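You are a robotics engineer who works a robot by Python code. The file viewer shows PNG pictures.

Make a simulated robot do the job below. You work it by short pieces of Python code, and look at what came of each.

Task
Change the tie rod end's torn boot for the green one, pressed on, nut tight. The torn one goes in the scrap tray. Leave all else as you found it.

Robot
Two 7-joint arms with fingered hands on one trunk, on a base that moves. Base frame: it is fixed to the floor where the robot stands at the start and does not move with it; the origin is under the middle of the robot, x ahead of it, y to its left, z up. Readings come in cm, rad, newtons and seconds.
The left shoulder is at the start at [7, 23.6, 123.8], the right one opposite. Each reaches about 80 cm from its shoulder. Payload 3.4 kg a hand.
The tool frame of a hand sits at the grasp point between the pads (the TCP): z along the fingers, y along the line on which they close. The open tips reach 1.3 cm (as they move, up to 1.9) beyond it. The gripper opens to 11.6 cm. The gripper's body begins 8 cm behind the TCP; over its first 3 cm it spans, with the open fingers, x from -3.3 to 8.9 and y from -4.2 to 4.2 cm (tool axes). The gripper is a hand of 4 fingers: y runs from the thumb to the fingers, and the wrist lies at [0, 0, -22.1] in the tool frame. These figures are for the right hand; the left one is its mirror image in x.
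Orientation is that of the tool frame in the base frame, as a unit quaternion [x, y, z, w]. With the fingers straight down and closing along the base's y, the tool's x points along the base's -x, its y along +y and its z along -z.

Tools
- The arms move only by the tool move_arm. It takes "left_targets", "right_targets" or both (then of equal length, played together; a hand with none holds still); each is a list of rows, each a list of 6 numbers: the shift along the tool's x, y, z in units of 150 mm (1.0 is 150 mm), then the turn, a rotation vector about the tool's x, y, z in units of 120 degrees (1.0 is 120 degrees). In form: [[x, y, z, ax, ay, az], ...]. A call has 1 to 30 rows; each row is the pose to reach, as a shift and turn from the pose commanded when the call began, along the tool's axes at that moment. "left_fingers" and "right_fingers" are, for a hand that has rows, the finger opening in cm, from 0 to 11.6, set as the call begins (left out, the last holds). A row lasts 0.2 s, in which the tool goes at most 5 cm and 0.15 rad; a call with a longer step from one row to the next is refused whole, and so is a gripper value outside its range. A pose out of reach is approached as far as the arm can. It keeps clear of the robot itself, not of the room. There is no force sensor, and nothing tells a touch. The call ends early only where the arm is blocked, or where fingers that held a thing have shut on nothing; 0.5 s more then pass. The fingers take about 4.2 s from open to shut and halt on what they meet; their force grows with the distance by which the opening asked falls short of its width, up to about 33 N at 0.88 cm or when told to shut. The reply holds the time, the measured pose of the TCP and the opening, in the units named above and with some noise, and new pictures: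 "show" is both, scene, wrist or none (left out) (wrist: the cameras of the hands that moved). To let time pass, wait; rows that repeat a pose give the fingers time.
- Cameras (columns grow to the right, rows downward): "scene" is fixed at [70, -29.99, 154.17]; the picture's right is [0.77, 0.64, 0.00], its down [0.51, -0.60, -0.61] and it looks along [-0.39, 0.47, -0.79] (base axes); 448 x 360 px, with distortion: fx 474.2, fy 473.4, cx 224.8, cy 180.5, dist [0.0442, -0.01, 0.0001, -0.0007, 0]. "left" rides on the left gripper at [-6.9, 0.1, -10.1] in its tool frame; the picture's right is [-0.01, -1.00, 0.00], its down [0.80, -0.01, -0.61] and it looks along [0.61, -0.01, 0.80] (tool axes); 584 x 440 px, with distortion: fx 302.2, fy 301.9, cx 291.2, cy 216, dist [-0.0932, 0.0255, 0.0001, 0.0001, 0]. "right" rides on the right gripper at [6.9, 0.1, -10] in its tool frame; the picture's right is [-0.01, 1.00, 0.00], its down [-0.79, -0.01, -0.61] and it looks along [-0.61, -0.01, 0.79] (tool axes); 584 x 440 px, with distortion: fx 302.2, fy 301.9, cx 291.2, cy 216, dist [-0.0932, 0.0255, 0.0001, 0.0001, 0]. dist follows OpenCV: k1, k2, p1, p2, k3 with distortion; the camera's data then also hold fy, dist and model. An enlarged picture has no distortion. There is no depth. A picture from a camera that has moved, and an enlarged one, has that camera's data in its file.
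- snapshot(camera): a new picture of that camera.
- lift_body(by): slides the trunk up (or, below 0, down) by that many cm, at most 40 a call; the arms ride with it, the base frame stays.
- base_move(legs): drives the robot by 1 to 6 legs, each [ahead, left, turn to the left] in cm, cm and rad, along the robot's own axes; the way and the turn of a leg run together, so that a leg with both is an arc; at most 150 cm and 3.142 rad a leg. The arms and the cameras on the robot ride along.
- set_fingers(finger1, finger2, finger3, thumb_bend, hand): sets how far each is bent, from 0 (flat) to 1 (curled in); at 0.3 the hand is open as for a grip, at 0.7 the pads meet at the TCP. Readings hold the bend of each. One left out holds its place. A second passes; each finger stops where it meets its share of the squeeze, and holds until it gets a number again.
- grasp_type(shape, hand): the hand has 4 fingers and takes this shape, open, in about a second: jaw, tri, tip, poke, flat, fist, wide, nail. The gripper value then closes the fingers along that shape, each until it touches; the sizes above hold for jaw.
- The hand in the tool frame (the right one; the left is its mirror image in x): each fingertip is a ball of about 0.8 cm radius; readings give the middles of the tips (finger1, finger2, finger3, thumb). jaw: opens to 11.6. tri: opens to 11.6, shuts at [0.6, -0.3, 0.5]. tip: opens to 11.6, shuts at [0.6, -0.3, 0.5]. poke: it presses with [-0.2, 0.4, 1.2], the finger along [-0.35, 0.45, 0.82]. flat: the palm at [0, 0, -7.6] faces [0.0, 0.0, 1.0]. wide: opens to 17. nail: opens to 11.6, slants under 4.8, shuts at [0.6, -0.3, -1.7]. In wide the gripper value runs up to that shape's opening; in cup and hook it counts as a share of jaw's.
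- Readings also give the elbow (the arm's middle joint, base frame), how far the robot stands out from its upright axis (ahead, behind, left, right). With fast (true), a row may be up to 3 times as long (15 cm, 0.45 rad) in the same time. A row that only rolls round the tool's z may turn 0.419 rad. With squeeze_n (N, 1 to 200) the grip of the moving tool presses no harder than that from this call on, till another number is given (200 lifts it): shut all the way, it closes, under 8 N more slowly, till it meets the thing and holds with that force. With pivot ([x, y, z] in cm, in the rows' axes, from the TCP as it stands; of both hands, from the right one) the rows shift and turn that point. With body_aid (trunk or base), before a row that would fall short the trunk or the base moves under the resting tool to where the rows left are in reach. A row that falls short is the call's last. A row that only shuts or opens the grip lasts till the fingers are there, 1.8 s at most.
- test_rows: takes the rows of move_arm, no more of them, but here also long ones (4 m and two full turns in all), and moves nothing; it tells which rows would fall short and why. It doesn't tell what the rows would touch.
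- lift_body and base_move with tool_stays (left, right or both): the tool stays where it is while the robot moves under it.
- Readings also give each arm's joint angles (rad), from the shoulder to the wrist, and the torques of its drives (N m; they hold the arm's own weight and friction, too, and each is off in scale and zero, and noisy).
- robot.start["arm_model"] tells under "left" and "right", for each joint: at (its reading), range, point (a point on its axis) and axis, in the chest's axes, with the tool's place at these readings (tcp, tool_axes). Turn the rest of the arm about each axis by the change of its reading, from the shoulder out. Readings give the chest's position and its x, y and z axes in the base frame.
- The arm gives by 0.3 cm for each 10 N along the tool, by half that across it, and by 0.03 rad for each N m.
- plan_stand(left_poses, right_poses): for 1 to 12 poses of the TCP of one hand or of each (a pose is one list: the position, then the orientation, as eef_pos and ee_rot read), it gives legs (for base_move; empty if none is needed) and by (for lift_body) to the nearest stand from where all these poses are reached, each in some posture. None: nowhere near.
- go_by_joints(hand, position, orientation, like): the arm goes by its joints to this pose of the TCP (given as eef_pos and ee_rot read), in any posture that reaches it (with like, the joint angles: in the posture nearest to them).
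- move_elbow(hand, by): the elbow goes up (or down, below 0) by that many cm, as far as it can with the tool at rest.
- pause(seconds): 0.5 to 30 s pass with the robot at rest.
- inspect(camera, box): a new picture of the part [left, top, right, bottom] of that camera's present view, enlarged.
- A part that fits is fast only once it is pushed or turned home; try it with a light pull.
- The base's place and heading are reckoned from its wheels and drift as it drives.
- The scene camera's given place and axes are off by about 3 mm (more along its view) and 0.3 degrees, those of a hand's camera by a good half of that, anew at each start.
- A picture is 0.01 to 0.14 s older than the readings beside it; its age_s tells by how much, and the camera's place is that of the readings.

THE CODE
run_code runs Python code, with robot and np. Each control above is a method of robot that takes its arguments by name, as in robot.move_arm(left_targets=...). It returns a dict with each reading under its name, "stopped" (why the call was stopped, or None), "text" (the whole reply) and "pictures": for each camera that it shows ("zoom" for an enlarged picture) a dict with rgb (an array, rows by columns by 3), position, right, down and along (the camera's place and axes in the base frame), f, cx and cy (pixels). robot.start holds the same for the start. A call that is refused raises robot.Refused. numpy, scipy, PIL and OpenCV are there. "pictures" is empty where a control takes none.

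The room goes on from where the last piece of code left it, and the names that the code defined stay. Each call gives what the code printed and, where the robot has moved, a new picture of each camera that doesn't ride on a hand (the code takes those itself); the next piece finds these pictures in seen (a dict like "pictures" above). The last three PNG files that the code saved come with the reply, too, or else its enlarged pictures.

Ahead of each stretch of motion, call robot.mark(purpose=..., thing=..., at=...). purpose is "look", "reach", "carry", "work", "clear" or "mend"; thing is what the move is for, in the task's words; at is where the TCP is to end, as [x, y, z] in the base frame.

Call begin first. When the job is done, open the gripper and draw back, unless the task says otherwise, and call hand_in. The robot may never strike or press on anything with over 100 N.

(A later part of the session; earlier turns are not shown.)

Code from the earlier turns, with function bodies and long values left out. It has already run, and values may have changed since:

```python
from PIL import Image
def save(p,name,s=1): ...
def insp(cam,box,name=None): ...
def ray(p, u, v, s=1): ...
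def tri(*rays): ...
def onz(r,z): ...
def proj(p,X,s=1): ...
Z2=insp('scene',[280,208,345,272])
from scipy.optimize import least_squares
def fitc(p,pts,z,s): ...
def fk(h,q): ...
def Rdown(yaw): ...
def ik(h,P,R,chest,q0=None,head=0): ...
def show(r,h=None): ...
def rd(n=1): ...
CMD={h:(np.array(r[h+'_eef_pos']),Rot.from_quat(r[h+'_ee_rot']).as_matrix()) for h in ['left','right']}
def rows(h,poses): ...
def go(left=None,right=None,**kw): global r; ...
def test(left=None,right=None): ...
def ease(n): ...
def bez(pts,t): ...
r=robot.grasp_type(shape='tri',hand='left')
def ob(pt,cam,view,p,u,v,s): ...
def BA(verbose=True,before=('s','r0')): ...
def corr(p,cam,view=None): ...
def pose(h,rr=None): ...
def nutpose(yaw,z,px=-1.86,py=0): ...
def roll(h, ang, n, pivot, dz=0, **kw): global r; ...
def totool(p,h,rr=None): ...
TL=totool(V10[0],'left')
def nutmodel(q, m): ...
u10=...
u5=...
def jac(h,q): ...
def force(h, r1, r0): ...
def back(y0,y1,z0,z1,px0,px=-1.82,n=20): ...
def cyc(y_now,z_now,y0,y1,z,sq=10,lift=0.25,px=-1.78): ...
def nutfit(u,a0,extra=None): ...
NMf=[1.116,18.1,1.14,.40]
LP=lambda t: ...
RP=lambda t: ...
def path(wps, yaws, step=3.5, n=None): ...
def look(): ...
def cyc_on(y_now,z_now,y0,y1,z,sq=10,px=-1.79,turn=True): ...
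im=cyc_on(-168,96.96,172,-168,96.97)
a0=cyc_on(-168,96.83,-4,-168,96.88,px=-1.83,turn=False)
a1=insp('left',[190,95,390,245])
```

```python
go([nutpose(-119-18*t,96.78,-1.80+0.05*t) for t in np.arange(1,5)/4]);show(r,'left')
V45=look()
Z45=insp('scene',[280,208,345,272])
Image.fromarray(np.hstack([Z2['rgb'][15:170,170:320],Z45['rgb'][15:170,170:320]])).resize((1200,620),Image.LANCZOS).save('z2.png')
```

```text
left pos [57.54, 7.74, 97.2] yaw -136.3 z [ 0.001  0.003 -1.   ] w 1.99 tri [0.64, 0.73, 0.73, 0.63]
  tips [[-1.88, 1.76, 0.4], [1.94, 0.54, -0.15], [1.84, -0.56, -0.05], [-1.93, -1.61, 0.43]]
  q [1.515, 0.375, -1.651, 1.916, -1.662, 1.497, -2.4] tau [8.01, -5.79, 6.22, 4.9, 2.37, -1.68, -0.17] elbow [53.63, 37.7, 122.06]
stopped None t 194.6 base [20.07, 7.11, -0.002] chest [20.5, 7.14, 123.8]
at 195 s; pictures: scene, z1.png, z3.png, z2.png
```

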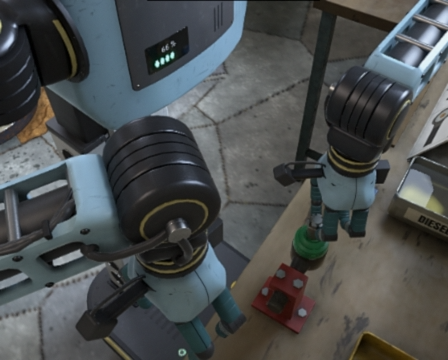

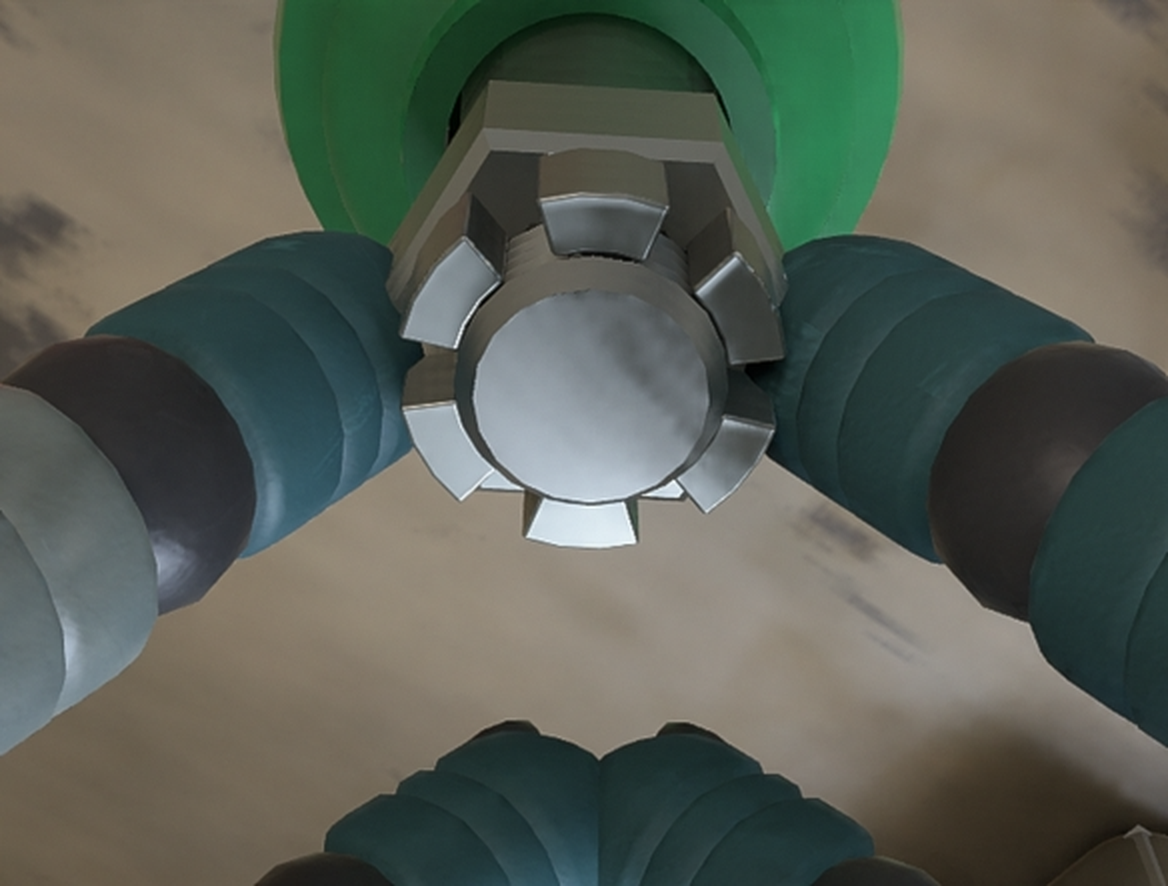

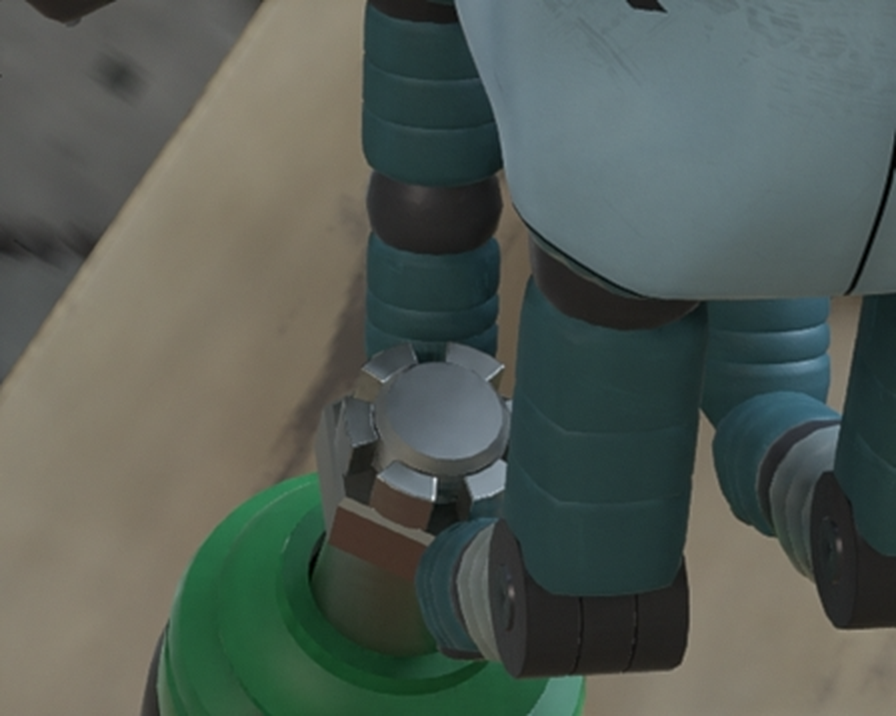

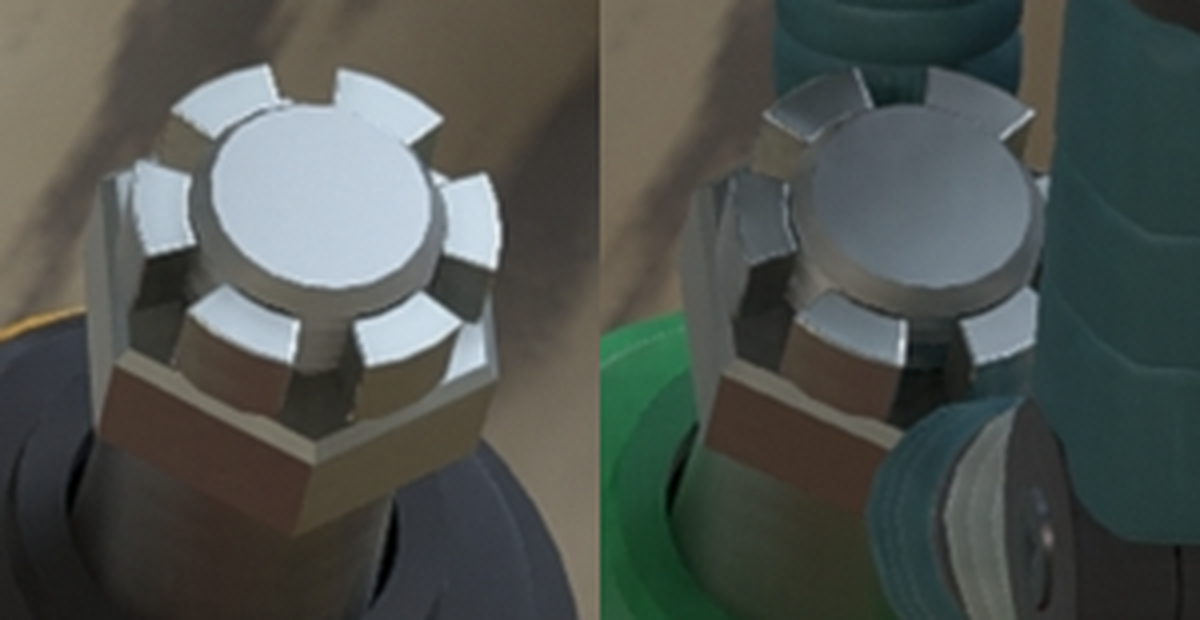

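```python
def rise(u,st,a0):
    u=np.array(u,float);st=np.array(st,float)
    def f(x):
        e=(proj(TL,nutmodel([*x[:4],0,-.3],NMf)[:12],2)-u).ravel()
        P=np.array([onz(ray(TL,a,b,2),x[2]-1.14-x[4]) for a,b in st])
        return np.r_[e,170*(np.linalg.norm(P[:,:2]-x[:2],axis=1)-x[5])]
    s=least_squares(f,[-1.9,0,.4,a0,.2,.68]);return s.x,np.abs(s.fun).max()
print('start',rise(u5[:12],[(479,455),(594,355),(710,455),(594,559)],0))
print('273deg',rise(u10[:12],[(506,419),(623,316),(740,419),(623,526)],0))
print('V43',rise([(446,246),(556,184),(642,184),(752,246),(786,314),(782,425),(734,485),(633,534),(558,533),(458,483),(414,423),(407,313)],[(479,382),(598,276),(716,382),(598,491)],0))
print('V44',rise([(422,247),(517,164),(602,149),(724,191),(773,257),(786,370),(754,438),(664,503),(588,514),(481,480),(427,427),(399,319)],[(473,354),(594,246),(714,354),(594,467)],-10))
print('now',rise([(401,337),(466,236),(540,199),(668,206),(737,251),(783,358),(774,428),(707,513),(637,543),(524,538),(460,500),(402,408)],[(472,394),(590,291),(708,394),(590,502)],-27))
```

```text
start (array([-1.897, -0.046,  0.343, -0.14 ,  0.227,  0.671]), np.float64(1.44612449426279))
273deg (array([-2.149, -0.213,  0.198, -1.276,  0.114,  0.668]), np.float64(2.195466695809671))
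V43 (array([-2.397, -0.059,  0.285, -0.146,  0.23 ,  0.663]), np.float64(3.421040166233979))
V44 (array([ -2.537,  -0.042,   0.325, -10.47 ,   0.223,   0.671]), np.float64(2.761250893286274))
now (array([ -2.309,  -0.026,   0.309, -26.942,   0.238,   0.662]), np.float64(2.241677369062927))
at 195 s; pictures: none, as the robot has not moved
```

```python
go([nutpose(-137-24*t,96.78,-1.75) for t in [0.04,0.12,0.28,0.46,0.64,0.82,1]],left_fingers=0,squeeze_n=200);show(r,'left')
V46=look()
Z46=insp('scene',[280,208,345,272])
Image.fromarray(np.hstack([Z['rgb'][15:170,170:320] for Z in (Z2,Z45,Z46)])).resize((1350,465),Image.LANCZOS).save('z3.png')
```

```text
left pos [57.93, 6.92, 97.21] yaw -159.6 z [ 0.004  0.001 -1.   ] w 2.03 tri [0.64, 0.73, 0.73, 0.63]
  tips [[-1.85, 1.73, 0.47], [1.94, 0.54, -0.15], [1.84, -0.56, -0.05], [-2.08, -1.71, 0.24]]
  q [1.52, 0.351, -1.656, 1.887, -1.656, 1.489, -2.81] tau [8.99, -3.35, 6.26, 4.24, 1.81, -0.63, -0.74] elbow [54.0, 37.03, 122.33]
stopped None t 196.5 base [20.07, 7.12, -0.002] chest [20.53, 7.02, 123.85]
at 197 s; pictures: scene, z1.png, z2.png, z3.png
```

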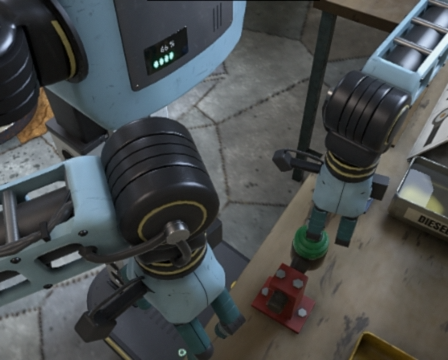

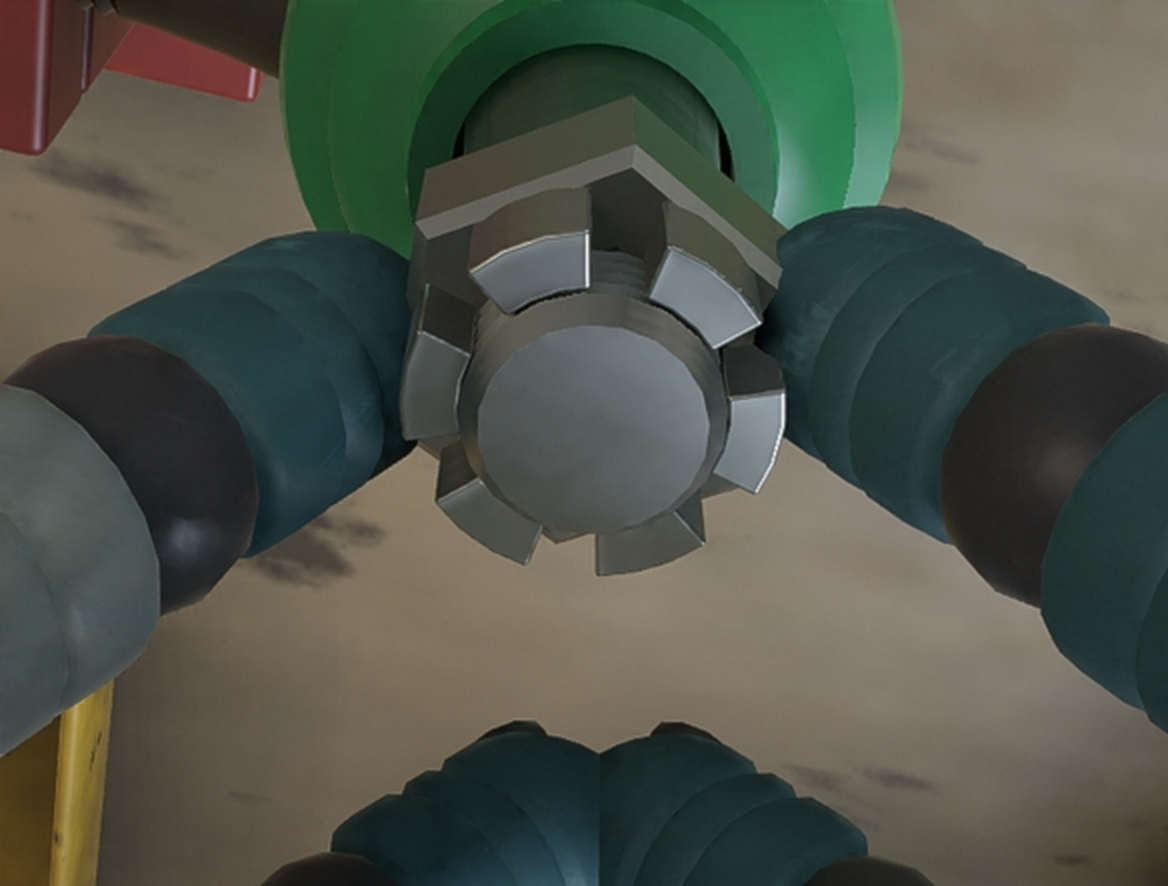

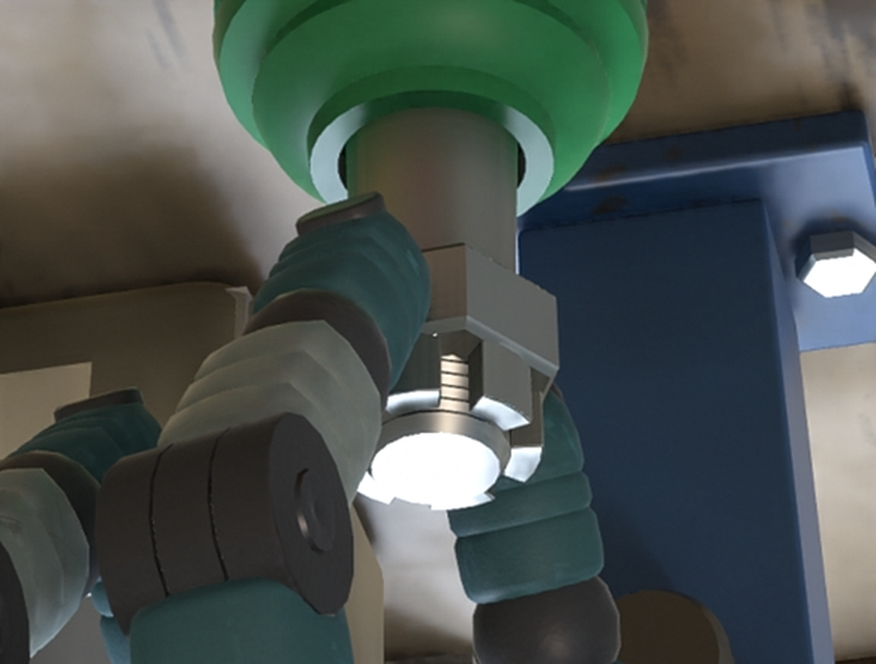

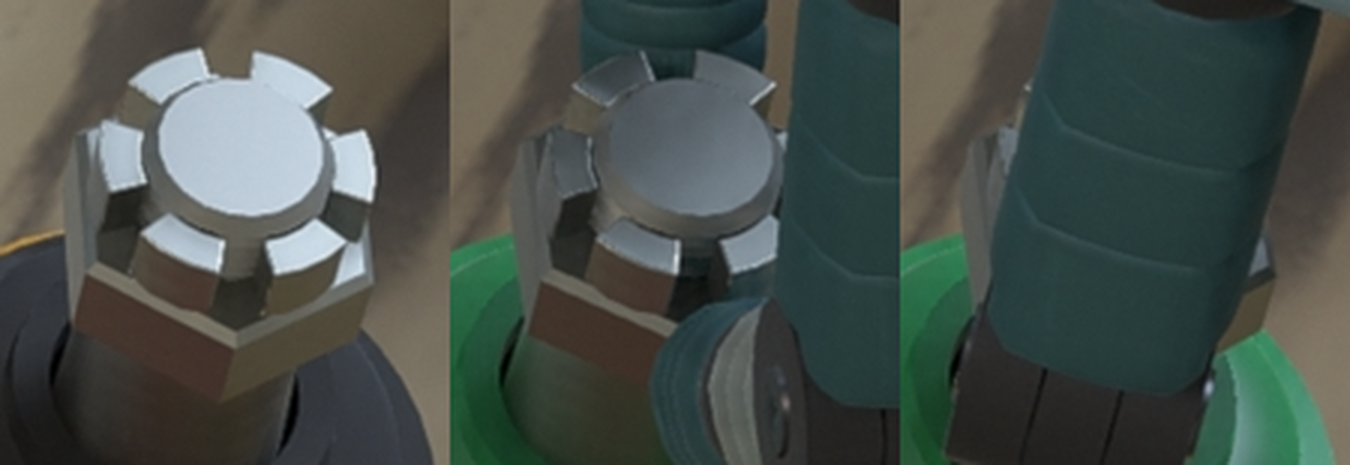

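```python
robot.mark(purpose='clear',thing='nut',at=[53,19,109])
go([nutpose(-160,96.78,-1.85)],left_fingers=4.5);print(r['left_fingertips'],r['left_width'])
p0=CMD['left'][0].copy()
Lp=path([[p0,(p0[0],p0[1],104),(56,12,108),(53,19,109)]],([0,1],[-160,-160]),n=9)
print(test(Lp))
go(Lp,left_fingers=9);show(r)
Zf=insp('scene',[280,208,345,272])
Image.fromarray(np.hstack([Z2['rgb'],Zf['rgb']])).resize((1344,537),Image.LANCZOS).save('z1.png')
Lf=robot.snapshot(camera='left')['pictures']['left'];save(Lf,'l.png',1.5)
Rf=robot.snapshot(camera='right')['pictures']['right'];save(Rf,'r.png',1.5)
```

```text
[[-1.91, 2.71, 0.5], [1.95, 1.65, 0.19], [1.86, -1.65, 0.18], [-2.05, -2.71, 0.44]] 3.61
every row is in reach
left fingertips at the last pose, as now bent (base frame): [[52.3, 15.6, 108.4], [55.5, 17.7, 108.6], [54.1, 21.7, 108.6], [50.2, 21.2, 108.4]]
left pos [53.14, 19.12, 108.95] yaw -160.2 z [ 0.004 -0.001 -1.   ] w 9.05 tri [0.39, 0.4, 0.39, 0.39]
  tips [[-1.88, 5.28, 0.46], [1.92, 5.2, 0.56], [1.91, -5.14, 0.49], [-1.86, -5.27, 0.5]]
  q [1.705, 0.836, -1.426, 2.299, -1.344, 1.689, -2.88] tau [8.11, -1.5, 4.32, -0.15, 0.08, 0.06, -0.12] elbow [47.17, 48.84, 126.97]
right pos [53.87, -18.1, 106.68] yaw 85.1 z [ 0.  0. -1.] w 6.17 jaw [0.49, 0.49, 0.48, 0.48]
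  tips [[1.87, 3.89, 0.38], [-1.87, 3.87, 0.47], [-1.91, -3.98, 0.4], [1.8, -3.87, 0.42]]
  q [1.395, 1.318, -1.19, 2.368, 1.691, -1.747, -2.007] tau [7.89, 0.73, 4.46, 0.53, -0.2, -0.2, -0.04] elbow [36.38, -42.7, 123.09]
stopped None t 199.8 base [20.07, 7.12, -0.002] chest [20.23, 6.95, 123.82]
at 200 s; pictures: scene, z1.png, l.png, r.png
```

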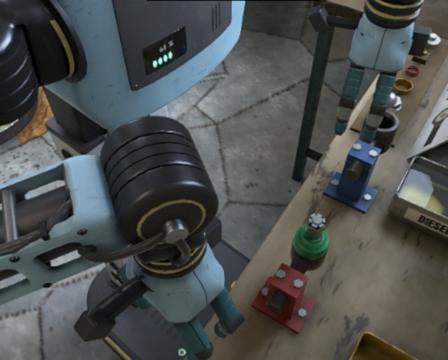

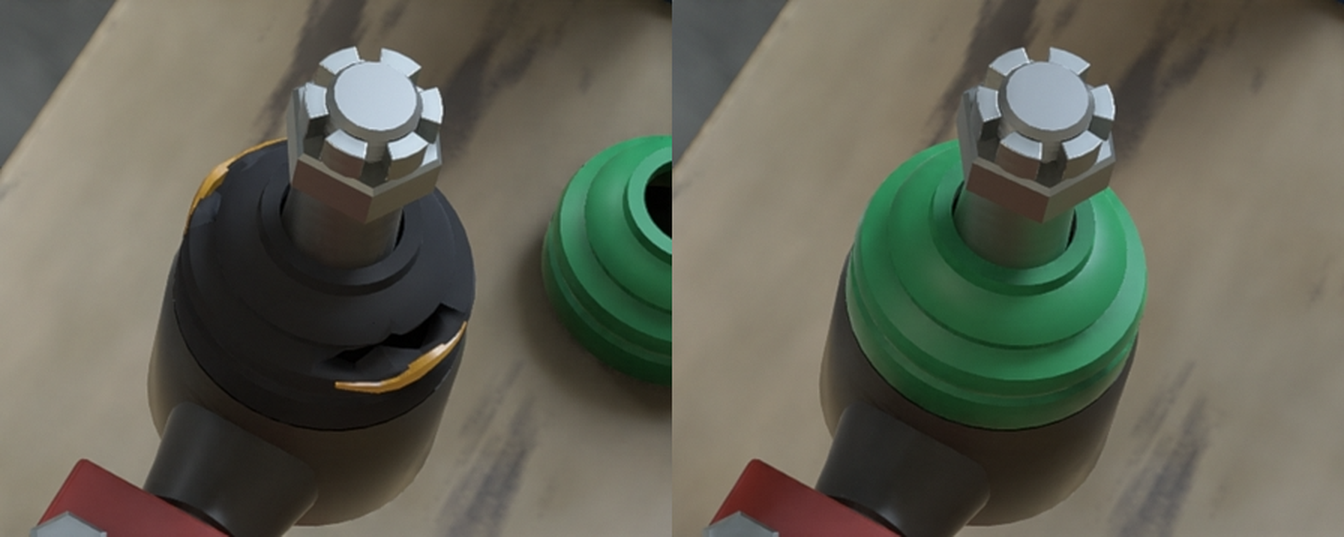

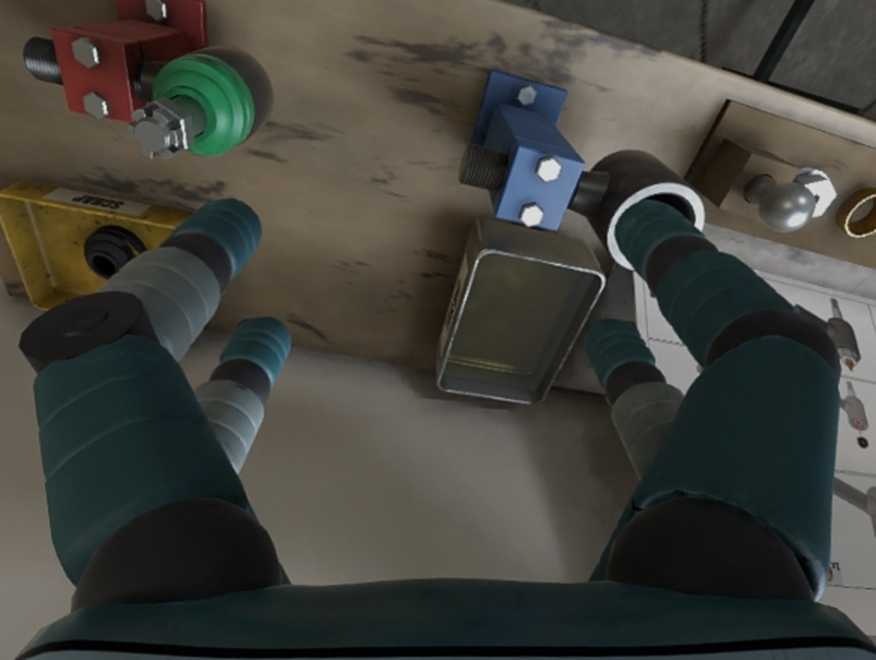

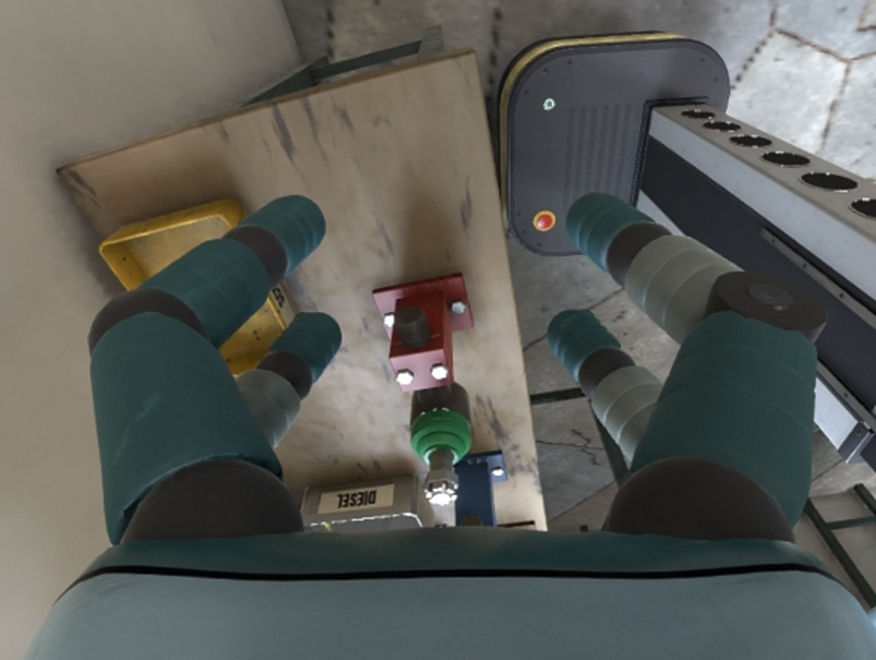

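Request:
hand_in()

```text
Handed in.
```

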